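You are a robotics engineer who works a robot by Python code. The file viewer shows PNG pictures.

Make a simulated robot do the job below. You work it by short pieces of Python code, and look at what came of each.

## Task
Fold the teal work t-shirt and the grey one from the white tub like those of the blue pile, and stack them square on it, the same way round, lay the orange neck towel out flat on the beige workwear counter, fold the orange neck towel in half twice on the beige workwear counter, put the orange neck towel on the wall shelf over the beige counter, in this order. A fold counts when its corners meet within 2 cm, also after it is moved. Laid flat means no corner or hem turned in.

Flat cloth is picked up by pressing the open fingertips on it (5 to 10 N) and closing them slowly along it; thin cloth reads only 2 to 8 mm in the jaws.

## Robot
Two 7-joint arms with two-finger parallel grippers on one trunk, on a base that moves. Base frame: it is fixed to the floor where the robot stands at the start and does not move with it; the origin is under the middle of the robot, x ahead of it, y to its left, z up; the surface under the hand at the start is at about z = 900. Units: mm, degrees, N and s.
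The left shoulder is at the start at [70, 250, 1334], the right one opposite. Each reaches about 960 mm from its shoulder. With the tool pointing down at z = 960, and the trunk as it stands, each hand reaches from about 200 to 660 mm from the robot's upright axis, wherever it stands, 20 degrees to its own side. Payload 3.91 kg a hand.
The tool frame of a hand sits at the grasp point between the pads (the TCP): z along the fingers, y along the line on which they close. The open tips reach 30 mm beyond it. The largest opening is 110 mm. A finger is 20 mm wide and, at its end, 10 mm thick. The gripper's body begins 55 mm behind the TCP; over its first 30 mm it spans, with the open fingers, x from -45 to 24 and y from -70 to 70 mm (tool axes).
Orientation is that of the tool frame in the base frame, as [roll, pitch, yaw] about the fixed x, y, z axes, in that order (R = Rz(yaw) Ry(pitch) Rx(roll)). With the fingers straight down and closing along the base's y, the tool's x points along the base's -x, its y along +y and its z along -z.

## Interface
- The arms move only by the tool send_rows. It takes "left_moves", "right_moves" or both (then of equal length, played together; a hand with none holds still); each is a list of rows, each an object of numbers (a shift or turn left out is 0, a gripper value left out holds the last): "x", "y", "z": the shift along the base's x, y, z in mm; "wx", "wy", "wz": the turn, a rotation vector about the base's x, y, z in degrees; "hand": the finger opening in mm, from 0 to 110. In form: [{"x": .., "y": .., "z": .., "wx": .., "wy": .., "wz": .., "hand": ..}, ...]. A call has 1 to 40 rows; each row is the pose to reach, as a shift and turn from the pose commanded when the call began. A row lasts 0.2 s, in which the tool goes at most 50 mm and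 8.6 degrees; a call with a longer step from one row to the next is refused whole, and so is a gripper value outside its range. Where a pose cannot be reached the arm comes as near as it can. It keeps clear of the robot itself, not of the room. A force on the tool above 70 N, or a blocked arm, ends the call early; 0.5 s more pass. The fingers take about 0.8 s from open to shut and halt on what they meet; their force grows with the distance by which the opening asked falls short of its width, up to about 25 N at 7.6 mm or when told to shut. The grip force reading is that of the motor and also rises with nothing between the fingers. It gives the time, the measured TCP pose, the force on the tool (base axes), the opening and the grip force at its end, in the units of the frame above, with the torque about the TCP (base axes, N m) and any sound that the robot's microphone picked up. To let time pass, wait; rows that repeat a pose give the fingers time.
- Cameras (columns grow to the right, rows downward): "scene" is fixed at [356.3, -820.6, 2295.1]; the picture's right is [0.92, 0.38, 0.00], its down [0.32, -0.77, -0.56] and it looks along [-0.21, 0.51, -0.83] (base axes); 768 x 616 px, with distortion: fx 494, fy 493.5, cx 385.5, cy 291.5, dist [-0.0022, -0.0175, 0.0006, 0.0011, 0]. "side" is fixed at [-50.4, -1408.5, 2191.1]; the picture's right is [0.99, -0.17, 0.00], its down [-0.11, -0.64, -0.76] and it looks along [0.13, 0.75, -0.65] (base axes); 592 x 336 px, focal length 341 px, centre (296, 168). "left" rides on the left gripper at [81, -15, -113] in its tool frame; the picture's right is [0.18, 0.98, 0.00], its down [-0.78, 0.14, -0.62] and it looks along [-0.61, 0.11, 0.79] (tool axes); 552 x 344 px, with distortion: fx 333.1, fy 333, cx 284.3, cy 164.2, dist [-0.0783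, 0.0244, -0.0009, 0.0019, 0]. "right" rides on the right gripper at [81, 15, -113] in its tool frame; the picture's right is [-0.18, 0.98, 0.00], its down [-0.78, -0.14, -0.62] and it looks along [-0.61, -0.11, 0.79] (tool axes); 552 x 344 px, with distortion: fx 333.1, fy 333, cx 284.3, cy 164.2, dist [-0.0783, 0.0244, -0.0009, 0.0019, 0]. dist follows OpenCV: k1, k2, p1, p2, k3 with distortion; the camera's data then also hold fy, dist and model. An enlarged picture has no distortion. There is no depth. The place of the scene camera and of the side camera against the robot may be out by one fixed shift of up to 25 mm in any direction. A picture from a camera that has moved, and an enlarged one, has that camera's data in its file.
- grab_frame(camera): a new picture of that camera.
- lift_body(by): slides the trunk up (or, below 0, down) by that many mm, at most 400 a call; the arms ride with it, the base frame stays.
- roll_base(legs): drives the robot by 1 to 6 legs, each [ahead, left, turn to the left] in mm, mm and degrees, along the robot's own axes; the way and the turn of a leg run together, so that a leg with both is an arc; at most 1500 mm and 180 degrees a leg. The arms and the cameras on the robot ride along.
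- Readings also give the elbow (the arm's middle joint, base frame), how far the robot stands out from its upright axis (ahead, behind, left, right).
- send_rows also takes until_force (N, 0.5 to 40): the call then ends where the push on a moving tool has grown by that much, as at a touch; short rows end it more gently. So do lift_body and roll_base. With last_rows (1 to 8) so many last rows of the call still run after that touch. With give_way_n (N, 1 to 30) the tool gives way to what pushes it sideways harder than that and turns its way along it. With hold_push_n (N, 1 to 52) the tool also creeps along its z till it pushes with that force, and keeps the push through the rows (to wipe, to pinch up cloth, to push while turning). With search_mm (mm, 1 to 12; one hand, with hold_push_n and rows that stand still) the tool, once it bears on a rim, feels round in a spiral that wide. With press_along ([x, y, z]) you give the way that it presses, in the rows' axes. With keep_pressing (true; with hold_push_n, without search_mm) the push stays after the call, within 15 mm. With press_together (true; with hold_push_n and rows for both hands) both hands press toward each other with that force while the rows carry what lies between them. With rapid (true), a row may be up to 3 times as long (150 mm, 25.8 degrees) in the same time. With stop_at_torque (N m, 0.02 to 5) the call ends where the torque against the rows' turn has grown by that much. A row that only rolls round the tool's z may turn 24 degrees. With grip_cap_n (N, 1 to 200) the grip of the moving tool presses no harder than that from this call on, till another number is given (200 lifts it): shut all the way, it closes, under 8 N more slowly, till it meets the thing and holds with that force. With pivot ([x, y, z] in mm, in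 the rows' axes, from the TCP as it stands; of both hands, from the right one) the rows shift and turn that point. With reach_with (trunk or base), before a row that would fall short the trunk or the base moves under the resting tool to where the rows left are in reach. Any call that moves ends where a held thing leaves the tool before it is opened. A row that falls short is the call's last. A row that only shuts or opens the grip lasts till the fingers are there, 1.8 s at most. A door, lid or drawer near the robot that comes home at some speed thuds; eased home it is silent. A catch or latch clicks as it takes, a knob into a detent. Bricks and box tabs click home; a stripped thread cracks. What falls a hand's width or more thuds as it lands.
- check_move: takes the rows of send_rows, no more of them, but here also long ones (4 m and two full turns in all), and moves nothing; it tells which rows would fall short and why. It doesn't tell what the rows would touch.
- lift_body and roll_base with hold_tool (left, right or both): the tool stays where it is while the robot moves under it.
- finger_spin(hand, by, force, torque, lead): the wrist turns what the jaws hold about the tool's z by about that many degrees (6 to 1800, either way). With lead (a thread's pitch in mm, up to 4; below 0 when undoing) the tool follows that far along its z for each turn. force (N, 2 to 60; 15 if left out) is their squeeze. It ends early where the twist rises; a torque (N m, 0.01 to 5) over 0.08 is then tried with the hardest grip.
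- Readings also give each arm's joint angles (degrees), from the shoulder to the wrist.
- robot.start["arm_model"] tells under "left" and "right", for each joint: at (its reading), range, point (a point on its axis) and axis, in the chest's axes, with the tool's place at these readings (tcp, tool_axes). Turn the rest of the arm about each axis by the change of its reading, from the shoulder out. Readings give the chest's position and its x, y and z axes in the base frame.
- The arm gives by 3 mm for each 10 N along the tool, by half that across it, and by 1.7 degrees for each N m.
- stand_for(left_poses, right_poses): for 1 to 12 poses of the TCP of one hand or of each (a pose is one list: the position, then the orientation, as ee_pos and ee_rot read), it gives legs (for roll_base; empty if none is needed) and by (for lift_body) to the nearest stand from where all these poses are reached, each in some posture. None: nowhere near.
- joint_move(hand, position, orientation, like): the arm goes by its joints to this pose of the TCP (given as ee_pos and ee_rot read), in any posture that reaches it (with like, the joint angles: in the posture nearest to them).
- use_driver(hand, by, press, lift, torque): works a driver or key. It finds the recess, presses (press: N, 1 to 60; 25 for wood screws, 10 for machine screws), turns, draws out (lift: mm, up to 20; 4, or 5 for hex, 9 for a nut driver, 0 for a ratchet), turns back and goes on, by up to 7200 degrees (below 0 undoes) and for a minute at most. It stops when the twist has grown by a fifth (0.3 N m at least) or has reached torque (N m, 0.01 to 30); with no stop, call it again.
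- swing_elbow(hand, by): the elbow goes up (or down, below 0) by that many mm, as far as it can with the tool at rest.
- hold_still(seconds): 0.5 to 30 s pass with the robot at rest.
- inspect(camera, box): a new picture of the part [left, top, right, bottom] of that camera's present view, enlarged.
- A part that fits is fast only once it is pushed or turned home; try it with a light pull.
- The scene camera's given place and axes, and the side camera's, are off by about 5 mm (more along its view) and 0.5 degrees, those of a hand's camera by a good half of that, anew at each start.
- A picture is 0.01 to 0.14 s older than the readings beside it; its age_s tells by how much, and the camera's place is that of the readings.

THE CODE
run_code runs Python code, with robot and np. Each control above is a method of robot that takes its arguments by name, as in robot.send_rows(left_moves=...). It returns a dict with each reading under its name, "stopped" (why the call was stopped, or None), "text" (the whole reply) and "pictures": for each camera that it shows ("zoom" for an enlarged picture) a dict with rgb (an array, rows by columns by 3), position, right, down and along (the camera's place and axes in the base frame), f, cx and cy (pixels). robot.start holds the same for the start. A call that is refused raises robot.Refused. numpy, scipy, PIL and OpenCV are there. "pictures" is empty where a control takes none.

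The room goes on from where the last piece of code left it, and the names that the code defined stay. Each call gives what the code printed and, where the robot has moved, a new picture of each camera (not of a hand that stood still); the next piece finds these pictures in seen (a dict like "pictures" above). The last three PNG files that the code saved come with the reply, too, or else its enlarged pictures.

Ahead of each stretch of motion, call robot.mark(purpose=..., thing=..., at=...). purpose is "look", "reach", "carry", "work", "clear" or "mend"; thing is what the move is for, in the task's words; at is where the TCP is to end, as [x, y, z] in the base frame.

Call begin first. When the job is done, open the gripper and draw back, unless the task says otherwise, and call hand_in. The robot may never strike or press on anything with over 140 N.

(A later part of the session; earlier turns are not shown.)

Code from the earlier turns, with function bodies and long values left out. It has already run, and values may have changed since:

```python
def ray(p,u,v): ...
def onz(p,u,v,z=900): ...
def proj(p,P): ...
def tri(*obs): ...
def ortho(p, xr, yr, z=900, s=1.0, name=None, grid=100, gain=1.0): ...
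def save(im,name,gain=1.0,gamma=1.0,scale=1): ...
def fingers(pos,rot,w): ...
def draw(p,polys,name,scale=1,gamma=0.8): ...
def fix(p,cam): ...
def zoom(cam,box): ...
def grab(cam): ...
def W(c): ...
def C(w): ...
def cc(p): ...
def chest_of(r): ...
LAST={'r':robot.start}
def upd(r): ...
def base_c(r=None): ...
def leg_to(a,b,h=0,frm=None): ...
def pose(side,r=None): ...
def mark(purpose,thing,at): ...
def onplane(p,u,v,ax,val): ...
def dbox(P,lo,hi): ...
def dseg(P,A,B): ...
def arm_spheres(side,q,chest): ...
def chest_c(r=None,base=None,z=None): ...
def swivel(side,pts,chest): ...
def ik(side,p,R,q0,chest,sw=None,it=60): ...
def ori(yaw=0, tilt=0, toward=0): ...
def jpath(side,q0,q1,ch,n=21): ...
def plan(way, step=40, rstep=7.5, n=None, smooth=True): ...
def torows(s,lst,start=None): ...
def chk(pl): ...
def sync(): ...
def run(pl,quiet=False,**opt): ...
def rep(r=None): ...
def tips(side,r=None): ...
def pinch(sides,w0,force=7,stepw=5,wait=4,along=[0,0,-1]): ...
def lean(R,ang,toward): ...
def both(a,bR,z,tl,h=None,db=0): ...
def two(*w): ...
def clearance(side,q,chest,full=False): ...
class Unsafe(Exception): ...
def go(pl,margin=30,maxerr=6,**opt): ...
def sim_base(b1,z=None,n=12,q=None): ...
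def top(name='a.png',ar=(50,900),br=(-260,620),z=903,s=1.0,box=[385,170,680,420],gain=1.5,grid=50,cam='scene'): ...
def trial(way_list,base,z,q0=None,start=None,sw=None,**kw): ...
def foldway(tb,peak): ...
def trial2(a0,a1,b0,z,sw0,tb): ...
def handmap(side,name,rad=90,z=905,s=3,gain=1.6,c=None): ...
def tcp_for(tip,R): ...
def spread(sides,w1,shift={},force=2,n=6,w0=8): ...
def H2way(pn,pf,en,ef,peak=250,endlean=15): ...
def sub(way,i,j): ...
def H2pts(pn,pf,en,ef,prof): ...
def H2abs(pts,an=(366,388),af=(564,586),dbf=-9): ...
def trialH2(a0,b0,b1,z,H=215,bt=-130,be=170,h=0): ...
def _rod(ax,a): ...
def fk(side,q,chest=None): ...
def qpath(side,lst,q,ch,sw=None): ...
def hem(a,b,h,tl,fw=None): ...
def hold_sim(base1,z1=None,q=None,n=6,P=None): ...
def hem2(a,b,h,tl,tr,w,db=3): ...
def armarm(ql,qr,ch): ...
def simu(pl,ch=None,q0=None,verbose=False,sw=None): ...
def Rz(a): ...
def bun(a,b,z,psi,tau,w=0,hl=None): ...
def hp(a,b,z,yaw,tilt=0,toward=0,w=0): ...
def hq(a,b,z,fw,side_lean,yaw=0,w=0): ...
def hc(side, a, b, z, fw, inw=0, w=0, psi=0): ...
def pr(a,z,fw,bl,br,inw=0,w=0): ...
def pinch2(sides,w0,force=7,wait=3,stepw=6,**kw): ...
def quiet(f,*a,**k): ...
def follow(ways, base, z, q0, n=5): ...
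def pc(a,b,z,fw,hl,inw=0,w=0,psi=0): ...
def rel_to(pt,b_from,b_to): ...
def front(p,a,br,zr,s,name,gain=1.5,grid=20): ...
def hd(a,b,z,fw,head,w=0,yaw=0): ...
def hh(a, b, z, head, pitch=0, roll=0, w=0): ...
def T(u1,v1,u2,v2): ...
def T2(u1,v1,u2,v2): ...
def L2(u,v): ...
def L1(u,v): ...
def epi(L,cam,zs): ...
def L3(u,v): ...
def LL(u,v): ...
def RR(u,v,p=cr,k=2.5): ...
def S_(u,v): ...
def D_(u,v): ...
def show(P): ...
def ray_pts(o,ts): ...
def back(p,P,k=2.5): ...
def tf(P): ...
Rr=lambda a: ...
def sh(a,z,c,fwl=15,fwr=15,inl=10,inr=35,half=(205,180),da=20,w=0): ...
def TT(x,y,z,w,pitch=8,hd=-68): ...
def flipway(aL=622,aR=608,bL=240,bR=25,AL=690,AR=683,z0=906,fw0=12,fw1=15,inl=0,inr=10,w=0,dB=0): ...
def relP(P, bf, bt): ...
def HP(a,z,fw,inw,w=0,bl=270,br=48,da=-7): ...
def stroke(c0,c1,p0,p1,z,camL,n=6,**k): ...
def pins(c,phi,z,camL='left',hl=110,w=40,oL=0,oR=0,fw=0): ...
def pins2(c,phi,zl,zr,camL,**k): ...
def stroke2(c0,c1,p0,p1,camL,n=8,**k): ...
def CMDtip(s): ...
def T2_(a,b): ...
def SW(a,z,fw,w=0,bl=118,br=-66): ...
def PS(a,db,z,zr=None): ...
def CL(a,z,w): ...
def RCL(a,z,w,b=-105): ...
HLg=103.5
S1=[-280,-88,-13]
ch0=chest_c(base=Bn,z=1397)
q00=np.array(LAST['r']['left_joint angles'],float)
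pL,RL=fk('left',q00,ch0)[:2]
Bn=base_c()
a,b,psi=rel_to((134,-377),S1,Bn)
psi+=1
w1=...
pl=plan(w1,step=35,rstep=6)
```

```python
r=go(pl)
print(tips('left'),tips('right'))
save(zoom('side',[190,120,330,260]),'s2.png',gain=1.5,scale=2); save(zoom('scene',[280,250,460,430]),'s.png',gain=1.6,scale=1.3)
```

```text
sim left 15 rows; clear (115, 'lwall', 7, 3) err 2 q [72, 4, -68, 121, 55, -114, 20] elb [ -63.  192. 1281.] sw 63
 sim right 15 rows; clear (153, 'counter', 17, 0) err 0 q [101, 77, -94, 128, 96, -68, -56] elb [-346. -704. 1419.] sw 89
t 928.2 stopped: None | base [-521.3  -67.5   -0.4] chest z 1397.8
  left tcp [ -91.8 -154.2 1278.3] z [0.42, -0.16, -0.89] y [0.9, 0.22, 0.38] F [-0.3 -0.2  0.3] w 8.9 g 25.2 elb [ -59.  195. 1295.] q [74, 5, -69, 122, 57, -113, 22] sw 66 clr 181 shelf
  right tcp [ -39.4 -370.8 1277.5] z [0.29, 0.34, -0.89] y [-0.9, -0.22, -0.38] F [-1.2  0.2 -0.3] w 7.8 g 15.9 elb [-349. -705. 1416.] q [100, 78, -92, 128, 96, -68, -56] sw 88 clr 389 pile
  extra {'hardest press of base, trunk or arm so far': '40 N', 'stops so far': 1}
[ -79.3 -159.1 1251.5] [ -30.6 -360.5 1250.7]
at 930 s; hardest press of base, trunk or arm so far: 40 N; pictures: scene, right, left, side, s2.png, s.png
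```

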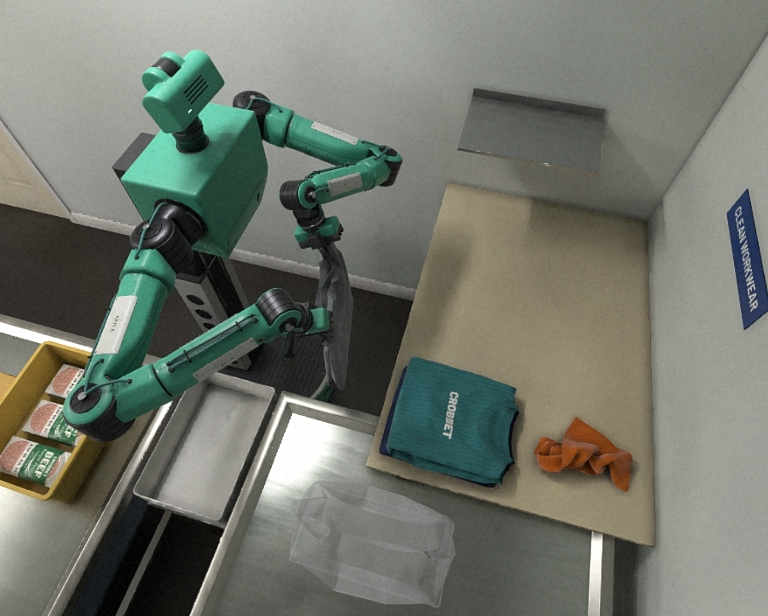

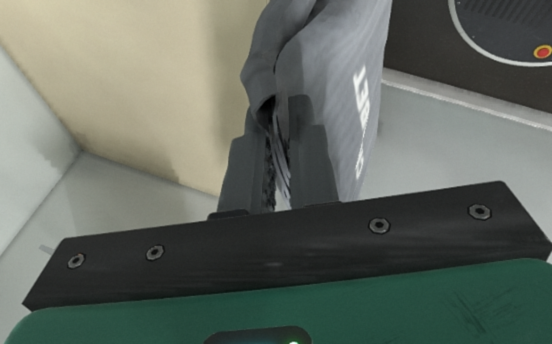

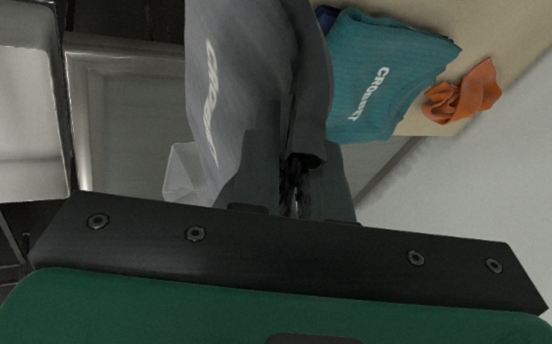

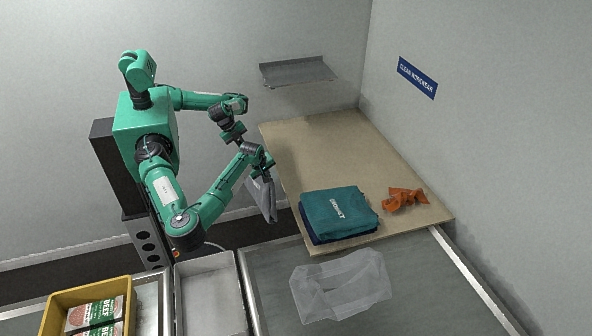

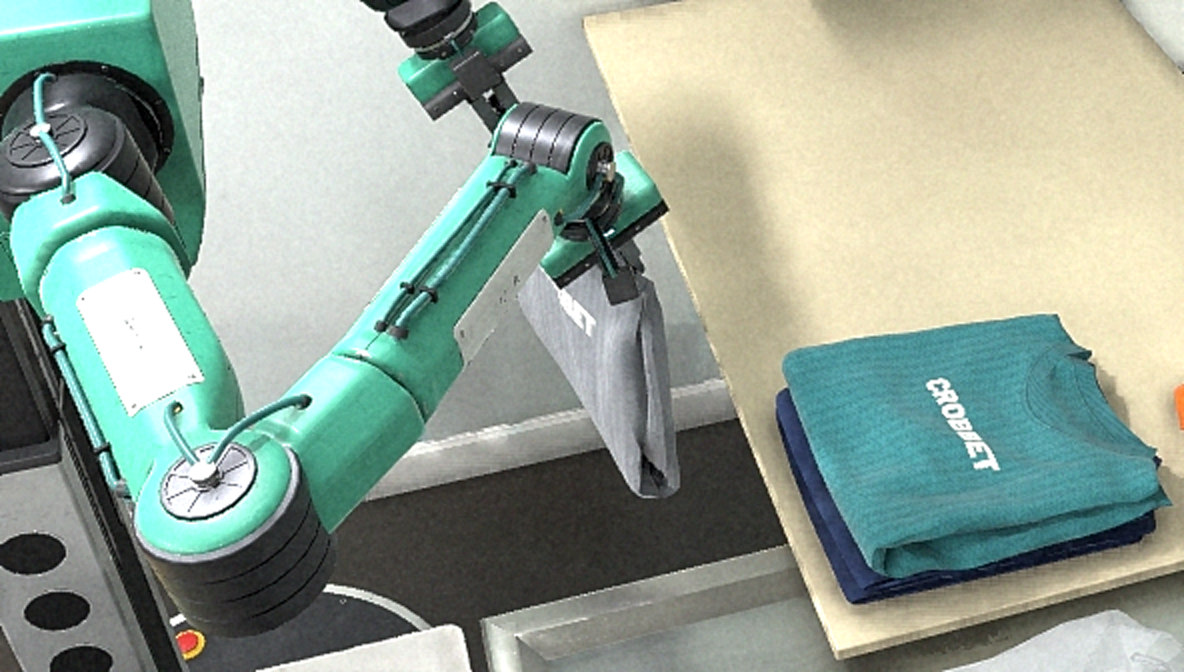

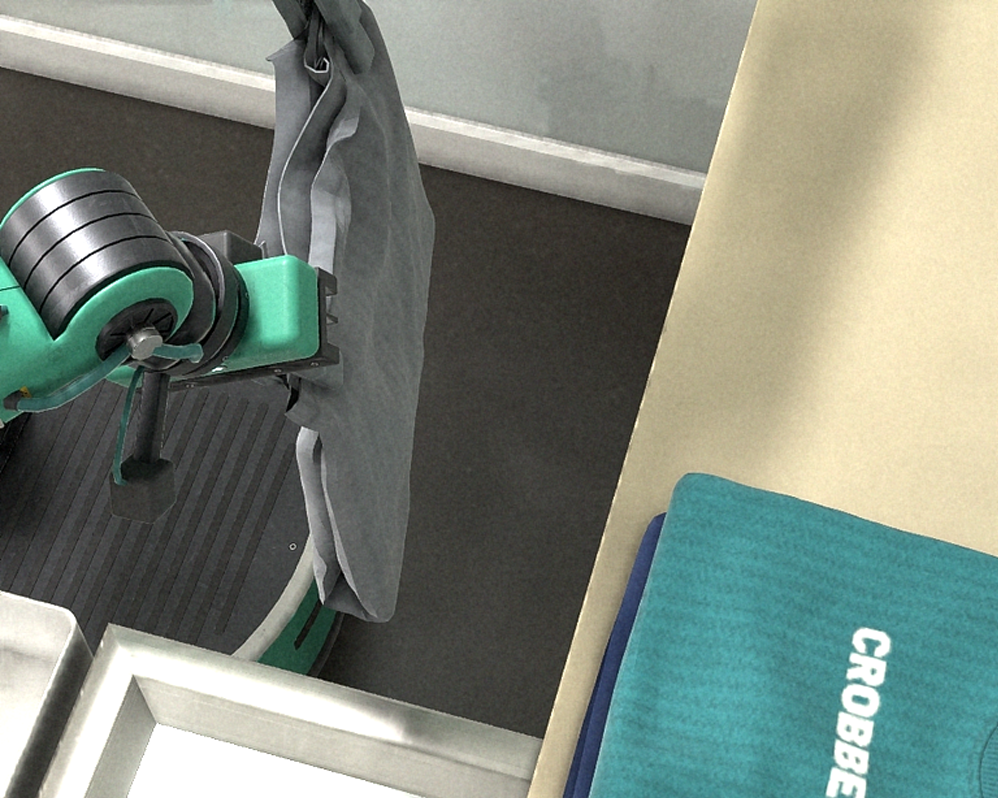

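```python
zd=cc(zoom('side',[190,120,330,260])); zs=cc(zoom('scene',[280,250,460,430]))
bt,er=tri((zd,660/2,497/2),(zs,365/1.3,620/1.3)); print(bt,er)
assert bt[2]>965 and sim_base(S1)>40
r=upd(robot.roll_base(legs=[leg_to(*S1)])); sync(); rep(); print(tips('left'),tips('right'))
zs=cc(zoom('scene',[340,290,500,490])); zd=cc(zoom('side',[255,140,375,260])); save(zs,'s.png',gain=1.6,scale=1.4); save(zd,'s2.png',gain=1.5,scale=2)
```

```text
[ -20.3 -387.9  976.9] [0.6408606319331742, 0.6408606319331988]
 sim base {'left': (142, 'shelf', 7, np.float64(0.45)), 'right': (336, 'pile', 17, np.float64(1.0))}
t 938.7 stopped: None | base [-278.3  -87.7  -13.4] chest z 1397.9
  left tcp [ 117.9 -269.1 1277.9] z [0.37, -0.25, -0.9] y [0.93, 0.01, 0.38] F [ 0.1 -0.4  0. ] w 8.9 g 25.1 elb [ 229.   64. 1295.] q [74, 5, -69, 122, 57, -113, 22] sw 66 clr 199 shelf
  right tcp [ 120.9 -491.5 1277.6] z [0.36, 0.27, -0.89] y [-0.93, -0.02, -0.38] F [-1.2  0.1 -0.1] w 7.8 g 16.4 elb [-256. -748. 1416.] q [100, 78, -92, 128, 96, -68, -56] sw 88 clr 335 pile
  extra {'hardest press of base, trunk or arm so far': '40 N', 'stops so far': 1}
[ 128.9 -276.7 1251. ] [ 131.7 -483.5 1250.8]
at 940 s; hardest press of base, trunk or arm so far: 40 N; pictures: scene, right, left, side, s.png, s2.png
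```

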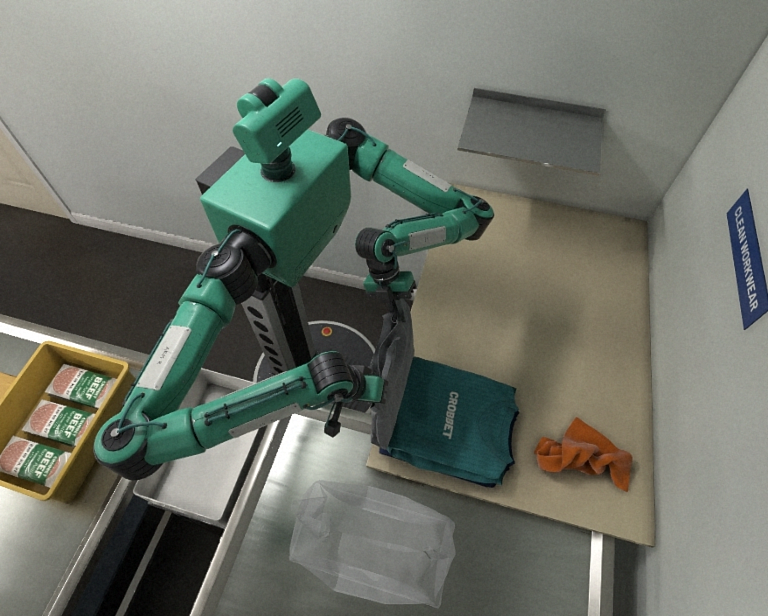

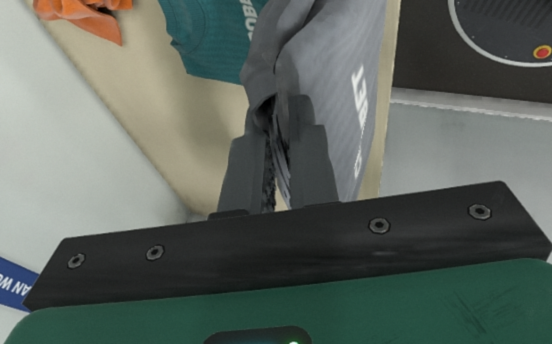

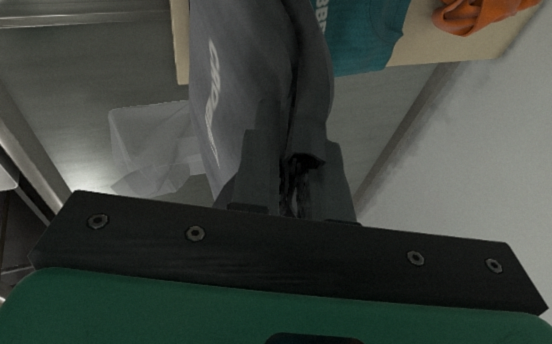

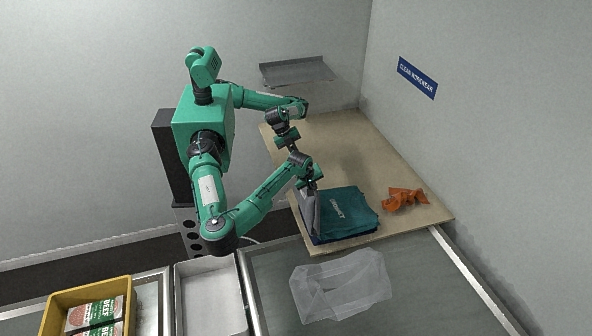

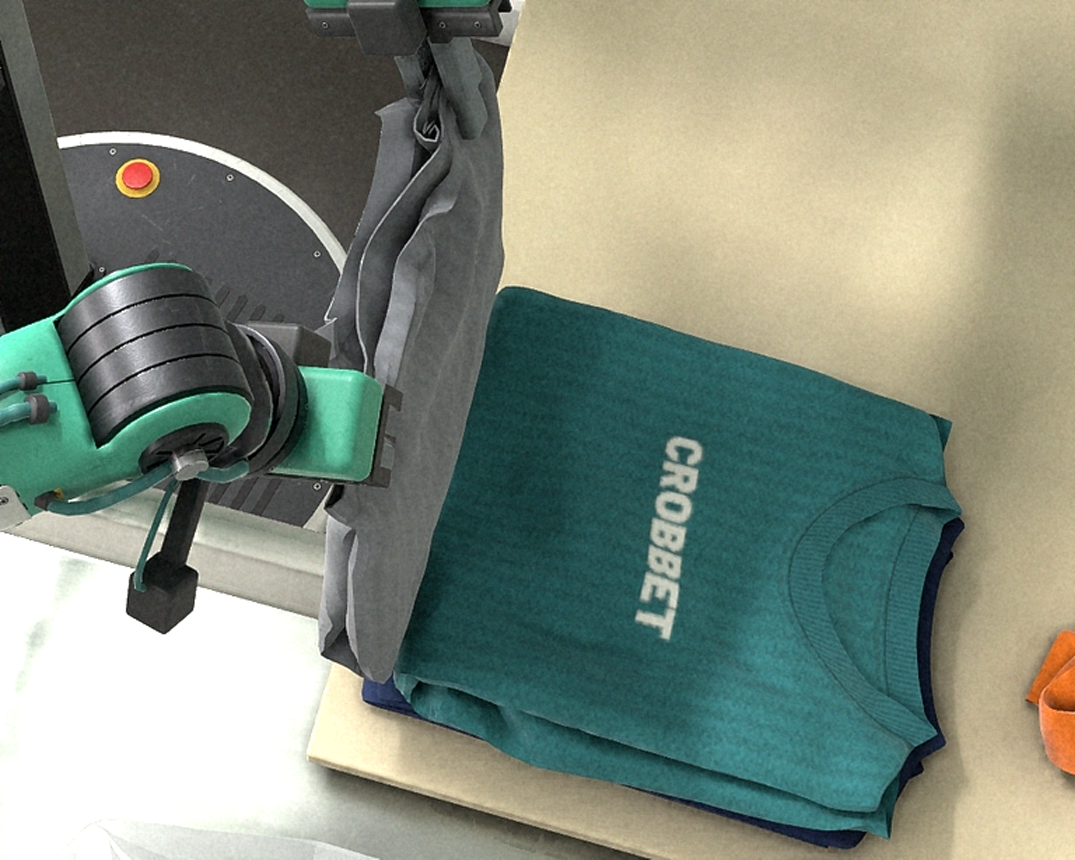

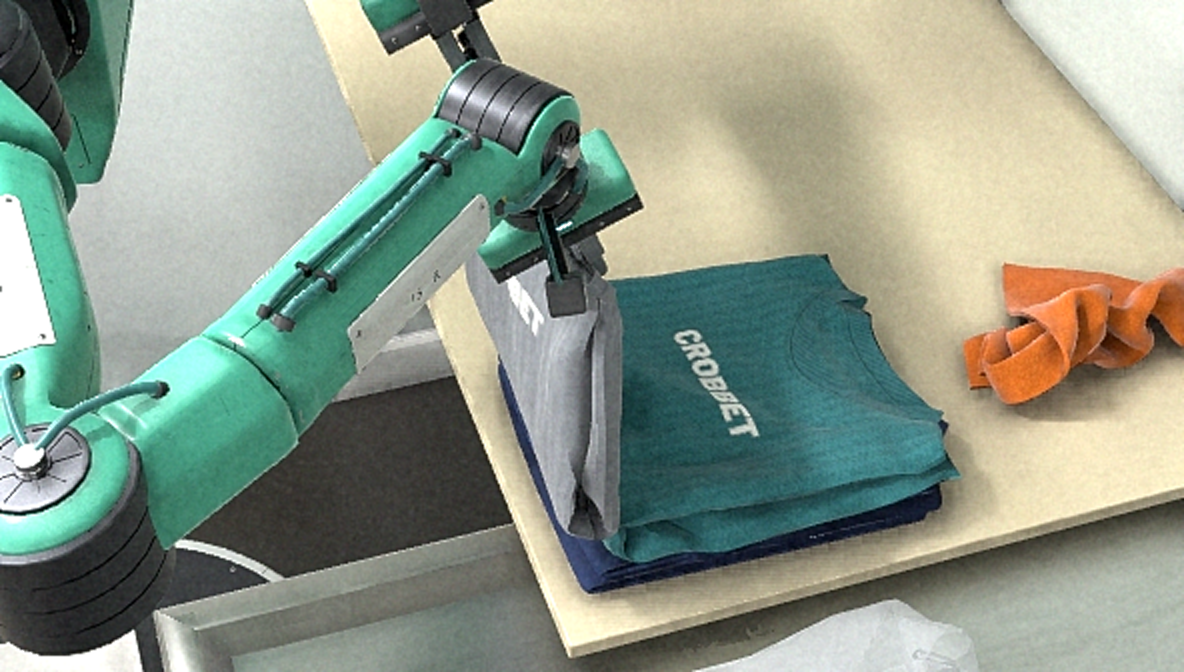

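```python
print(tri((zs,383/1.4,680/1.4),(zd,610/2,538/2)))
print(tri((zs,323/1.4,655/1.4),(zd,570/2,533/2)))
print('teal near right top',tri((zs,400/1.4,672/1.4),(zd,618/2,525/2)))
print('teal neck tip',tri((zs,938/1.4,736/1.4),(zd,942/2,412/2)), tri((zs,962/1.4,516/1.4),(zd,865/2,298/2)))
print('teal print',tri((zs,670/1.4,638/1.4),(zd,757/2,436/2)), tri((zs,685/1.4,438/1.4),(zd,685/2,331/2)))
print('teal shoulder',tri((zs,948/1.4,420/1.4),(zd,829/2,256/2)),tri((zs,887/1.4,836/1.4),(zd,959/2,477/2)))
print('blue', tri((zs,365/1.4,700/1.4),(zd,587/2,592/2)))
```

```text
(array([ 148.5, -516.8,  980.9]), [3.493214278004819, 3.493214278004688])
(array([ 111.9, -519.5, 1004.7]), [4.745267394723437, 4.745267394723399])
teal near right top (array([ 157.6, -510.6,  986.4]), [3.2137335813454375, 3.213733581345373])
teal neck tip (array([ 488.6, -444.6,  943.1]), [0.6445751187990052, 0.6445751187990841]) (array([ 484.6, -297.4,  945.7]), [0.044761153561503356, 0.04476115356149321])
teal print (array([ 314.3, -434.8,  958.5]), [1.6752393676790296, 1.6752393676791684]) (array([ 298.2, -302.4,  963.3]), [2.9261697247716207, 2.9261697247715617])
teal shoulder (array([ 469. , -239. ,  953.7]), [4.485399489236395, 4.485399489236241]) (array([ 467.6, -513.9,  942.2]), [2.276711217493831, 2.2767112174937347])
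blue (array([ 134.3, -511.6,  908.8]), [2.6422559234501293, 2.6422559234500556])
at 940 s; hardest press of base, trunk or arm so far: 40 N; pictures: none, as the robot has not moved
```

```python
mark('carry','grey t-shirt',[425,-380,1000])
wa=two(pc(150,-380,1246,21,HLg,15,0,1),pc(156,-380,1225,19,HLg,15,0,1),pc(172,-380,1190,16,HLg,15,0,1),pc(212,-380,1131,9,HLg,15,0,1))
r=go(plan(wa,step=22,rstep=6))
zd=cc(zoom('side',[255,140,375,260])); save(zd,'s1.png',gain=1.5,scale=2)
b=base_c(); assert sim_base([b[0]+95,b[1]+1,b[2]])>40
r=upd(robot.roll_base(legs=[leg_to(b[0]+95,b[1]+1,b[2])])); sync(); rep(); print(tips('left'),tips('right'))
zd=cc(zoom('side',[275,140,395,260])); save(zd,'s2.png',gain=1.5,scale=2)
zs=cc(zoom('scene',[360,320,530,500])); save(zs,'s.png',gain=1.6,scale=1.4)
```

```text
sim left 8 rows; clear (140, 'shelf', 7, 7) err 0 q [63, 14, -70, 108, 57, -95, 6] elb [ 211.  131. 1228.] sw 62
 sim right 8 rows; clear (221, 'pile', 17, 7) err 0 q [90, 60, -99, 107, 96, -66, -61] elb [-133. -728. 1395.] sw 96
t 942.5 stopped: None | base [-278.4  -87.7  -13.4] chest z 1398.5
  left tcp [ 207.3 -267.7 1158.8] z [0.16, -0.25, -0.95] y [0.99, 0.02, 0.16] F [-0.6  0.6  0. ] w 8.9 g 24.7 elb [ 231.  144. 1279.] q [71, 16, -79, 108, 62, -88, 11] sw 73 clr 125 shelf
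  right tcp [ 210.5 -489.1 1160.1] z [0.14, 0.26, -0.95] y [-0.99, -0.02, -0.15] F [-0.9  0.4  0.2] w 7.8 g 16.1 elb [-135. -727. 1394.] q [89, 60, -98, 108, 95, -67, -60] sw 95 clr 224 pile
  extra {'hardest press of base, trunk or arm so far': '40 N', 'stops so far': 1}
 sim base {'left': (121, 'shelf', 7, np.float64(1.0)), 'right': (224, 'pile', 17, np.float64(0.0))}
t 945.9 stopped: None | base [-182.2  -89.2  -13.2] chest z 1398.7
  left tcp [ 301.2 -266.6 1159.6] z [0.16, -0.26, -0.95] y [0.99, 0.02, 0.16] F [-0.2  0.1 -0.4] w 8.9 g 24.7 elb [ 325.  145. 1279.] q [72, 16, -79, 108, 62, -88, 11] sw 73 clr 125 shelf
  right tcp [ 304.4 -488.6 1160. ] z [0.14, 0.26, -0.95] y [-0.99, -0.02, -0.15] F [-1.1  0.3  0.3] w 7.8 g 16.5 elb [ -41. -726. 1394.] q [89, 60, -98, 108, 95, -67, -60] sw 95 clr 224 pile
  extra {'hardest press of base, trunk or arm so far': '40 N', 'stops so far': 1}
[ 305.9 -274.2 1131. ] [ 308.8 -480.7 1131.4]
at 946 s; hardest press of base, trunk or arm so far: 40 N; pictures: scene, right, left, side, s1.png, s2.png, s.png
```

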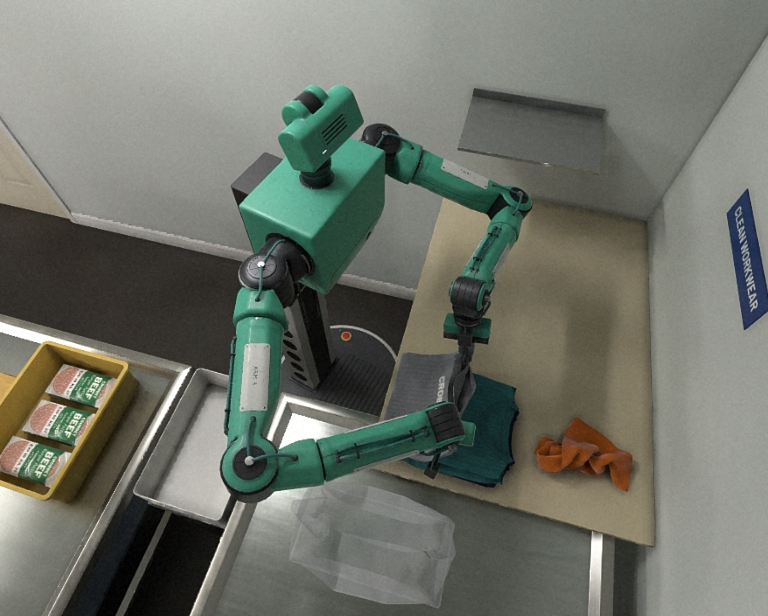

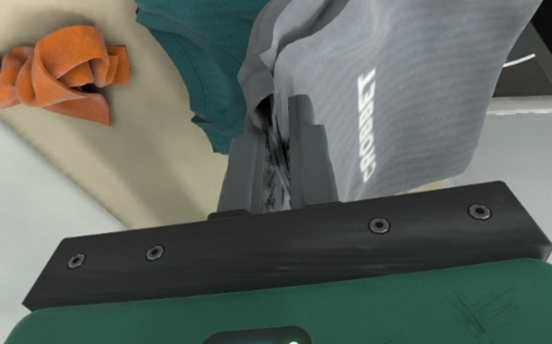

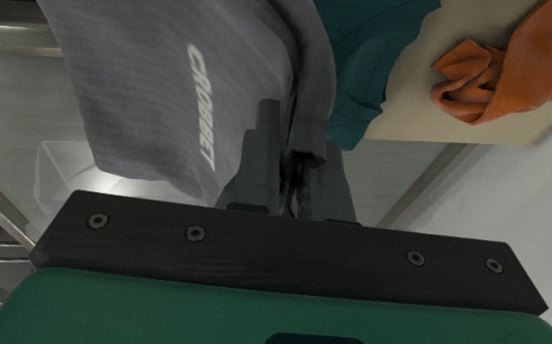

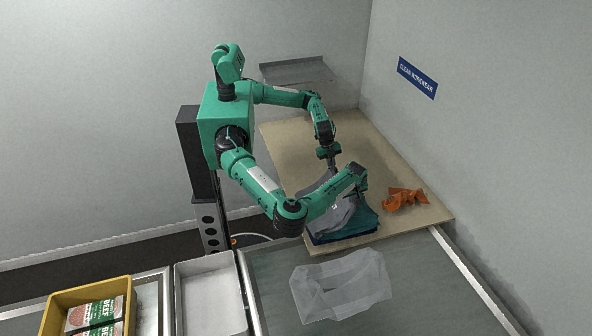

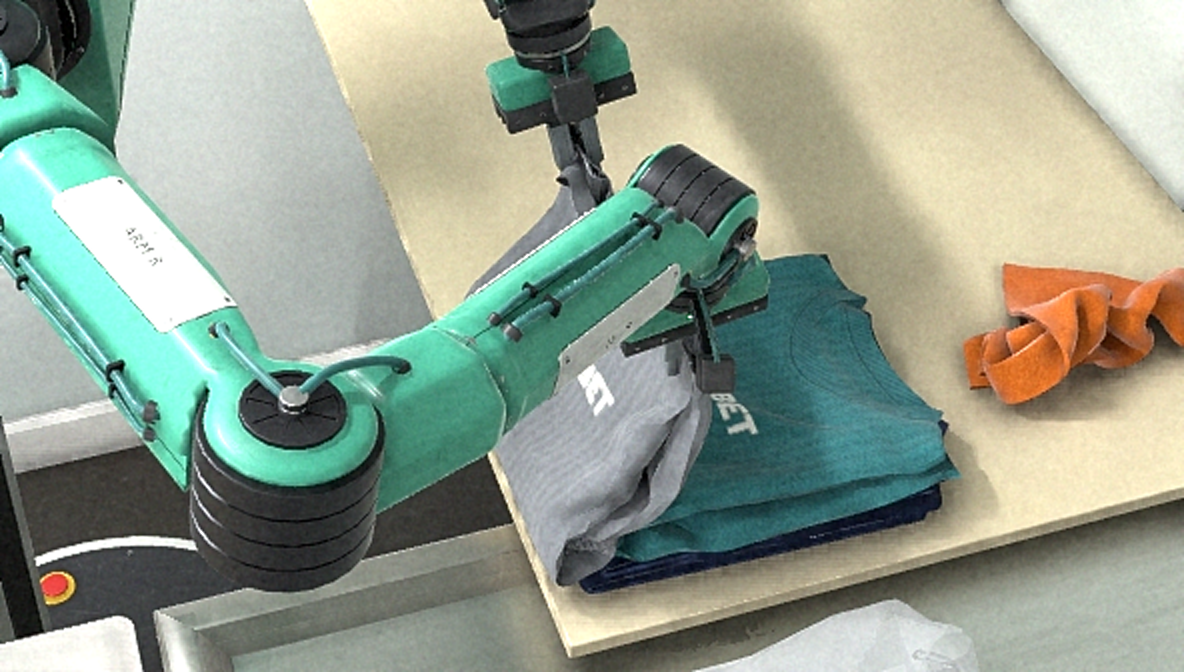

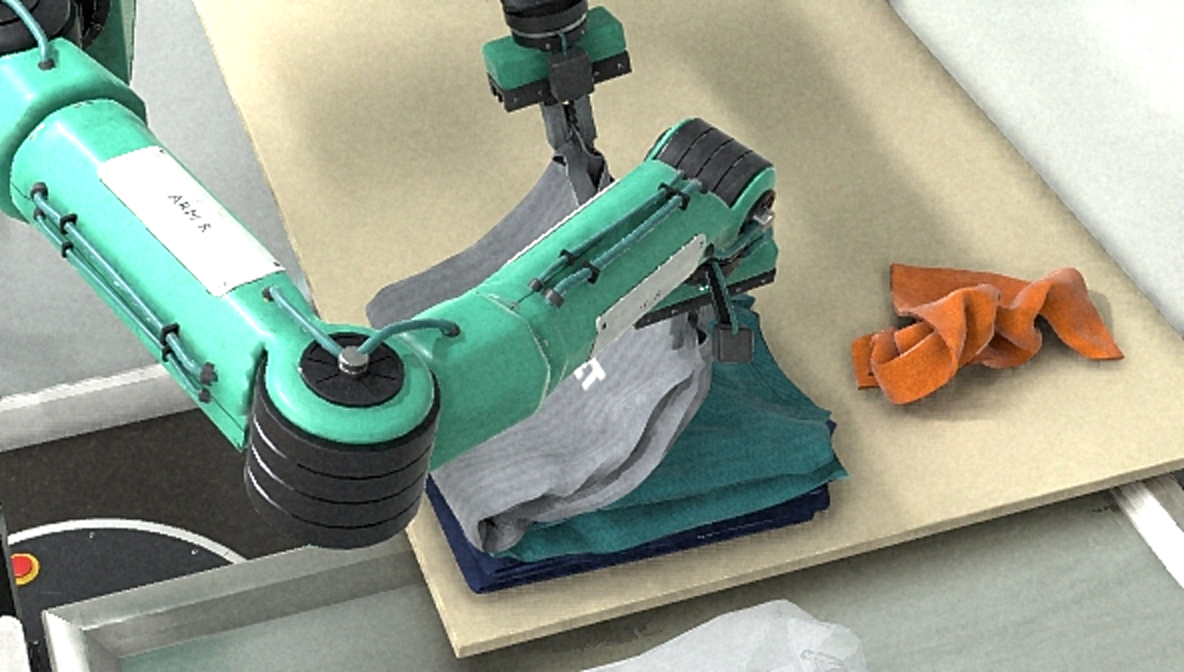

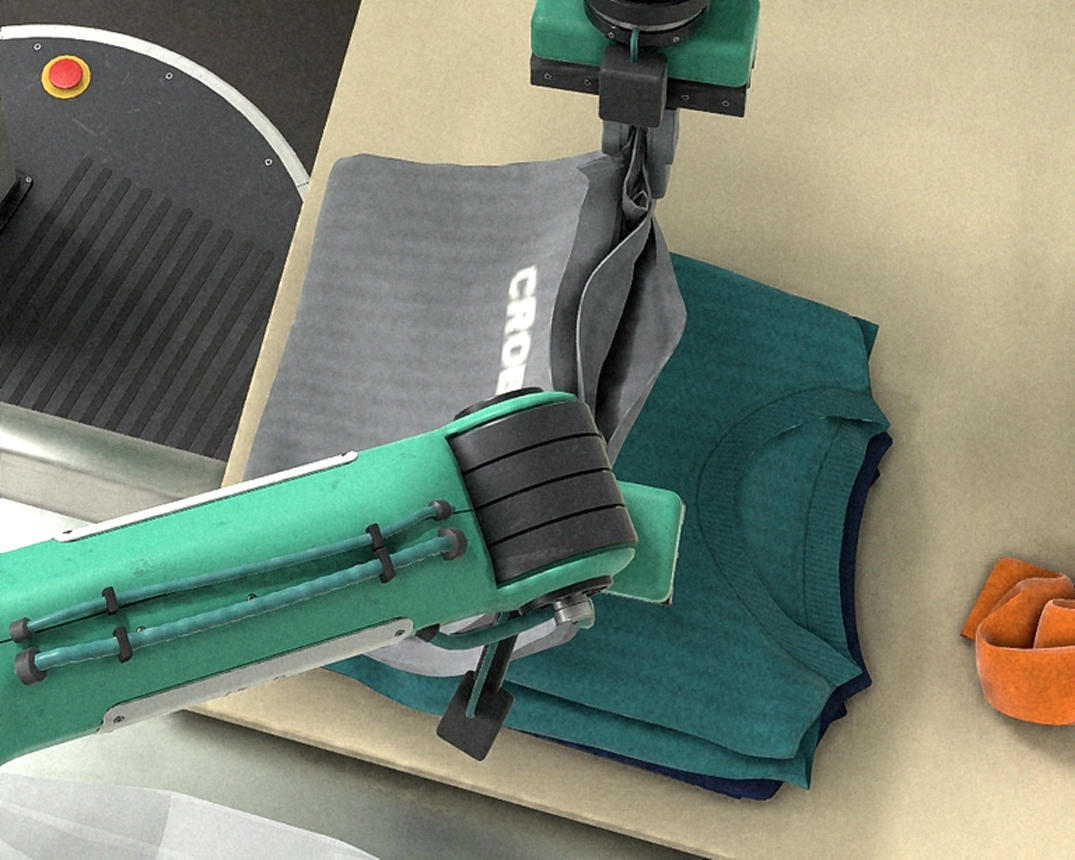

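```python
wb=two(pc(345,-380,1118,-3,HLg,15,0,1),pc(385,-380,1055,-16,HLg,15,0,1),pc(406,-380,1005,-26,HLg,15,0,1))
r=go(plan(wb,step=20,rstep=5))
print(tips('left'),tips('right'))
zd=cc(zoom('side',[275,150,395,260])); save(zd,'s2.png',gain=1.5,scale=2)
zs=cc(zoom('scene',[360,320,530,500])); save(zs,'s.png',gain=1.6,scale=1.4)
ortho(zs,(90,560),(-580,-180),985,2,'b.png',gain=1.6,grid=50)
```

```text
sim left 10 rows; clear (75, 'pile', 17, 9) err 0 q [63, 9, -72, 60, 90, -86, -26] elb [ 301.   96. 1223.] sw 65
 sim right 10 rows; clear (75, 'pile', 18, 9) err 0 q [78, 23, -102, 44, 113, -94, -82] elb [ 153. -569. 1318.] sw 102
t 949.0 stopped: None | base [-182.5  -89.1  -13.2] chest z 1398.4
  left tcp [ 416.6 -267.7 1030.3] z [-0.42, -0.27, -0.87] y [0.9, 0.02, -0.44] F [-0.5  0.7  0.2] w 8.9 g 25.1 elb [ 299.  101. 1219.] q [62, 9, -71, 61, 89, -86, -26] sw 64 clr 77 pile
  right tcp [ 420.3 -491.1 1031.6] z [-0.42, 0.25, -0.87] y [-0.9, -0.02, 0.43] F [-1.   0.3 -0.2] w 7.8 g 15.7 elb [ 147. -575. 1319.] q [78, 24, -101, 47, 111, -94, -80] sw 100 clr 79 pile
  extra {'hardest press of base, trunk or arm so far': '40 N', 'stops so far': 1}
[ 404.1 -275.8 1004.2] [ 407.6 -483.7 1005.5]
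at 951 s; hardest press of base, trunk or arm so far: 40 N; pictures: scene, right, left, side, s2.png, s.png, b.png
```

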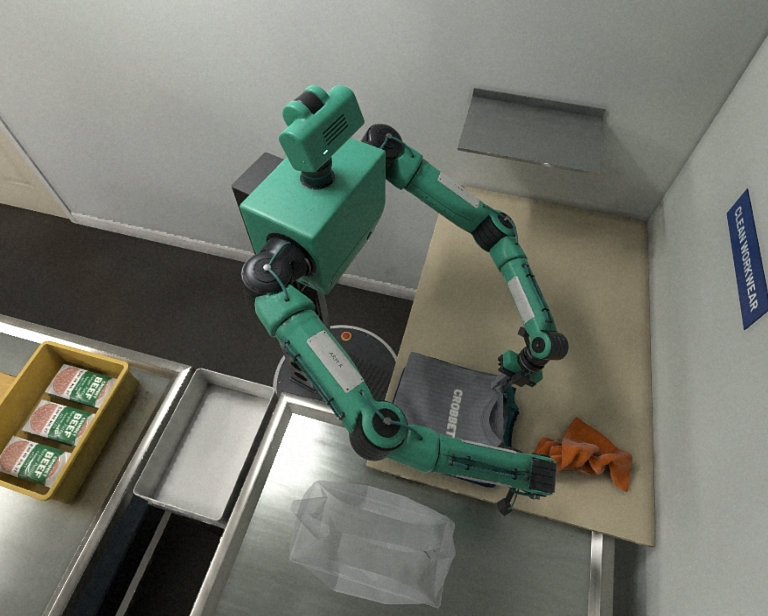

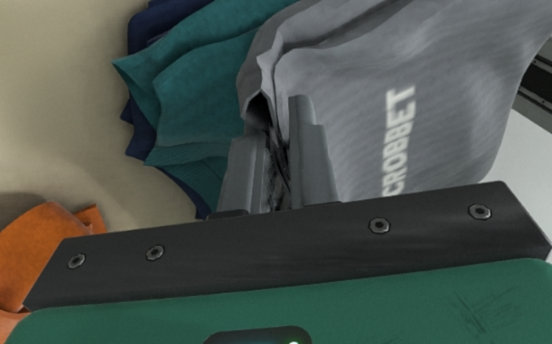

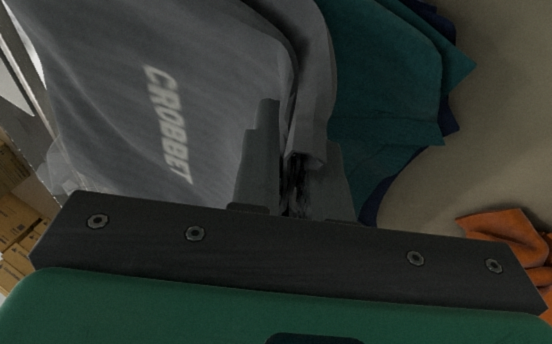

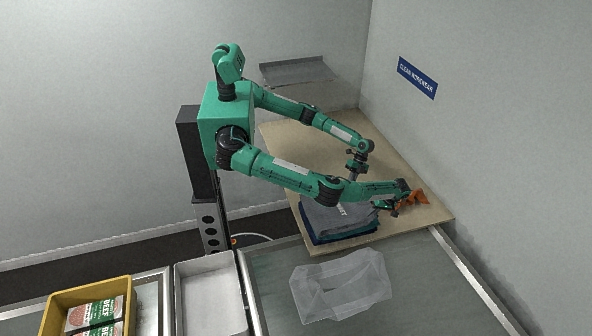

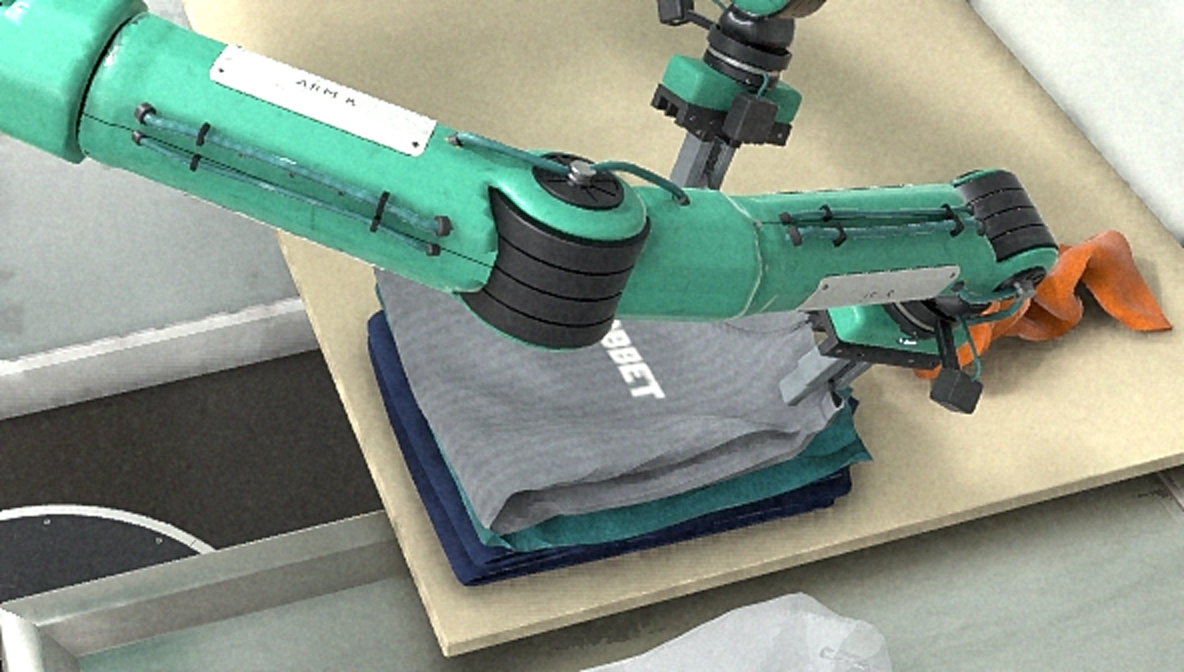

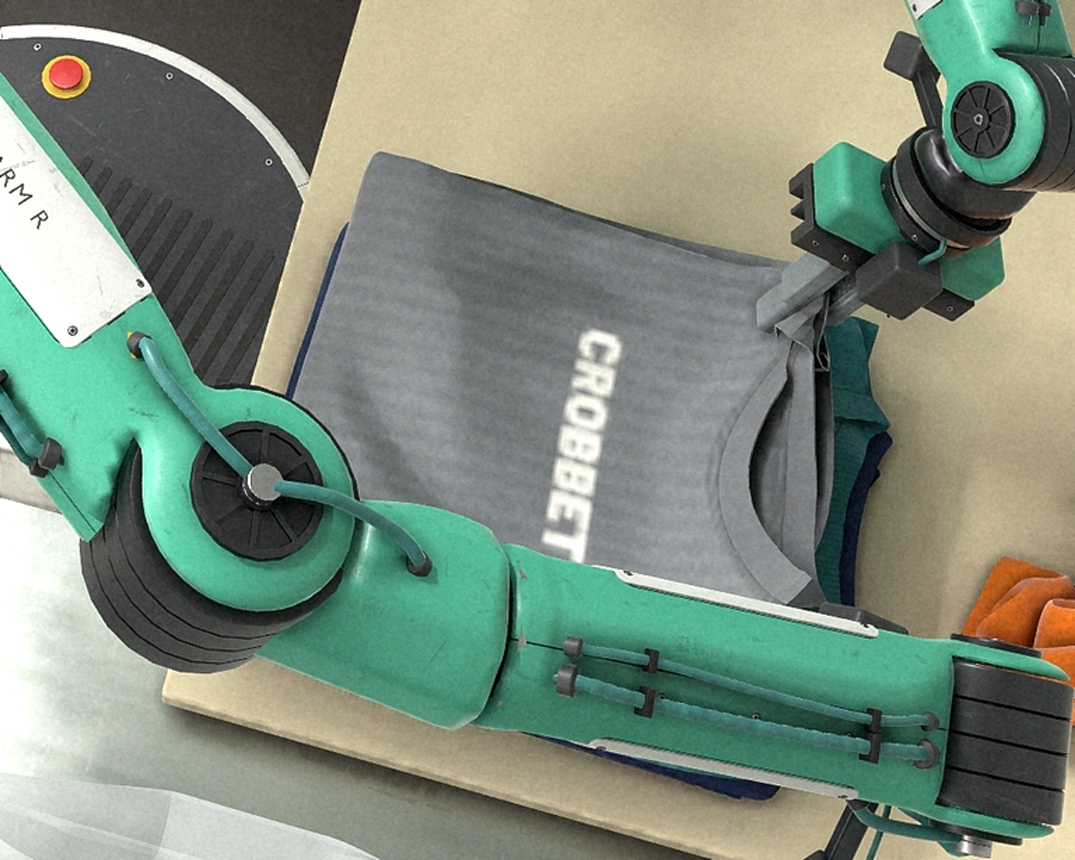

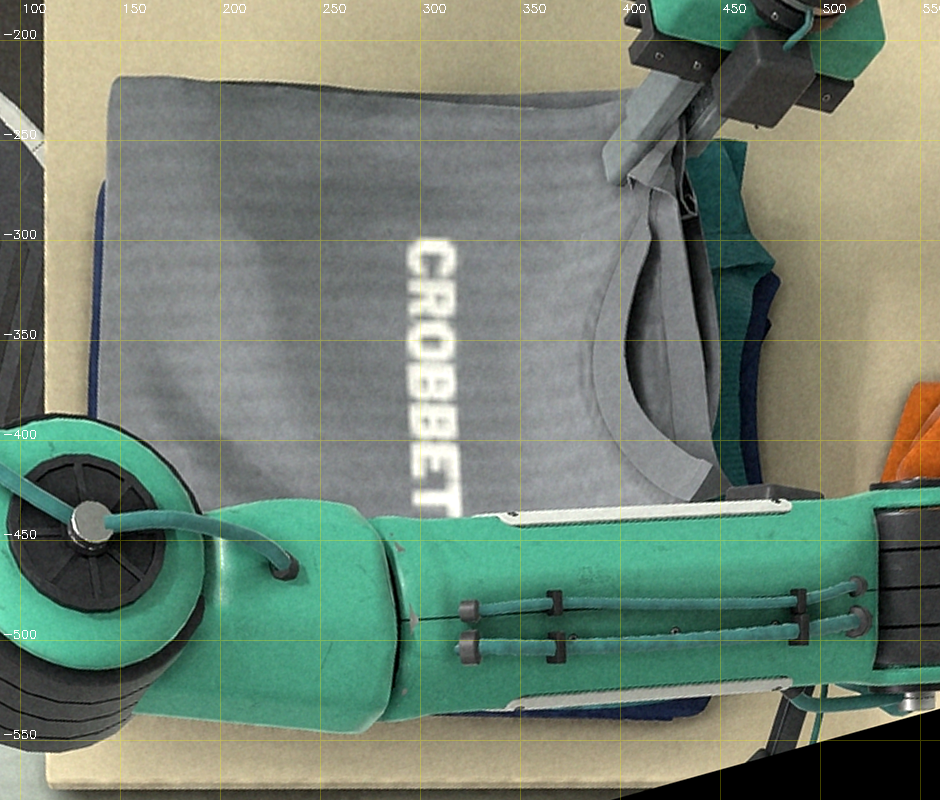

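```python
r=go(plan(two(pc(414,-380,978,-30,HLg,15,0,1)),step=12,rstep=4),maxerr=8,quiet=True)
mark('clear','grey t-shirt',[440,-380,1105])
pl=plan(two(pc(414,-380,978,-30,HLg,15,22,1)))
for s in pl: pl[s]*=2
go(pl,quiet=True,maxerr=8)
w=two(pc(438,-380,992,-24,HLg+12,13,22,1),pc(458,-380,1018,-14,HLg+24,10,22,1),pc(458,-380,1075,0,HLg+34,4,22,1))
r=go(plan(w,step=18),maxerr=8)
zd=cc(zoom('side',[285,160,395,260])); save(zd,'s2.png',gain=1.6,scale=2)
zs=cc(zoom('scene',[360,320,530,500])); save(zs,'s.png',gain=1.6,scale=1.4)
```

```text
sim left 3 rows; clear (43, 'pile', 17, 2) err 0 q [62, 5, -70, 50, 91, -88, -32] elb [ 294.   73. 1214.] sw 63
 sim right 3 rows; clear (43, 'pile', 18, 2) err 0 q [75, 15, -102, 28, 111, -99, -89] elb [ 176. -518. 1290.] sw 102
 sim left 2 rows; clear (43, 'pile', 17, 1) err 0 q [61, 5, -70, 50, 91, -88, -32] elb [ 294.   73. 1213.] sw 63
 sim right 2 rows; clear (43, 'pile', 18, 1) err 0 q [74, 15, -101, 28, 111, -100, -88] elb [ 175. -519. 1289.] sw 101
 sim left 7 rows; clear (56, 'pile', 17, 0) err 0 q [73, 13, -79, 75, 73, -89, -16] elb [ 329.  121. 1285.] sw 74
 sim right 7 rows; clear (56, 'pile', 18, 0) err 0 q [88, 34, -102, 67, 97, -75, -73] elb [ 113. -631. 1379.] sw 100
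t 956.1 stopped: None | base [-182.4  -89.1  -13.2] chest z 1398.0
  left tcp [ 455.6 -240.4 1104.2] z [0.0, -0.07, -1.0] y [1.0, 0.02, 0.0] F [-0.6  0.1  0.1] w 21.8 g 0.1 elb [ 327.  125. 1287.] q [73, 14, -79, 76, 73, -89, -15] sw 75 clr 145 shelf
  right tcp [ 459.6 -518.8 1104.8] z [0.0, 0.07, -1.0] y [-1.0, -0.02, -0.0] F [-1.4  0.3  0.6] w 21.8 g 0.1 elb [ 109. -632. 1389.] q [89, 35, -105, 69, 99, -74, -72] sw 102 clr 176 pile
  extra {'hardest press of base, trunk or arm so far': '40 N', 'stops so far': 1}
at 958 s; hardest press of base, trunk or arm so far: 40 N; pictures: scene, right, left, side, s2.png, s.png
```

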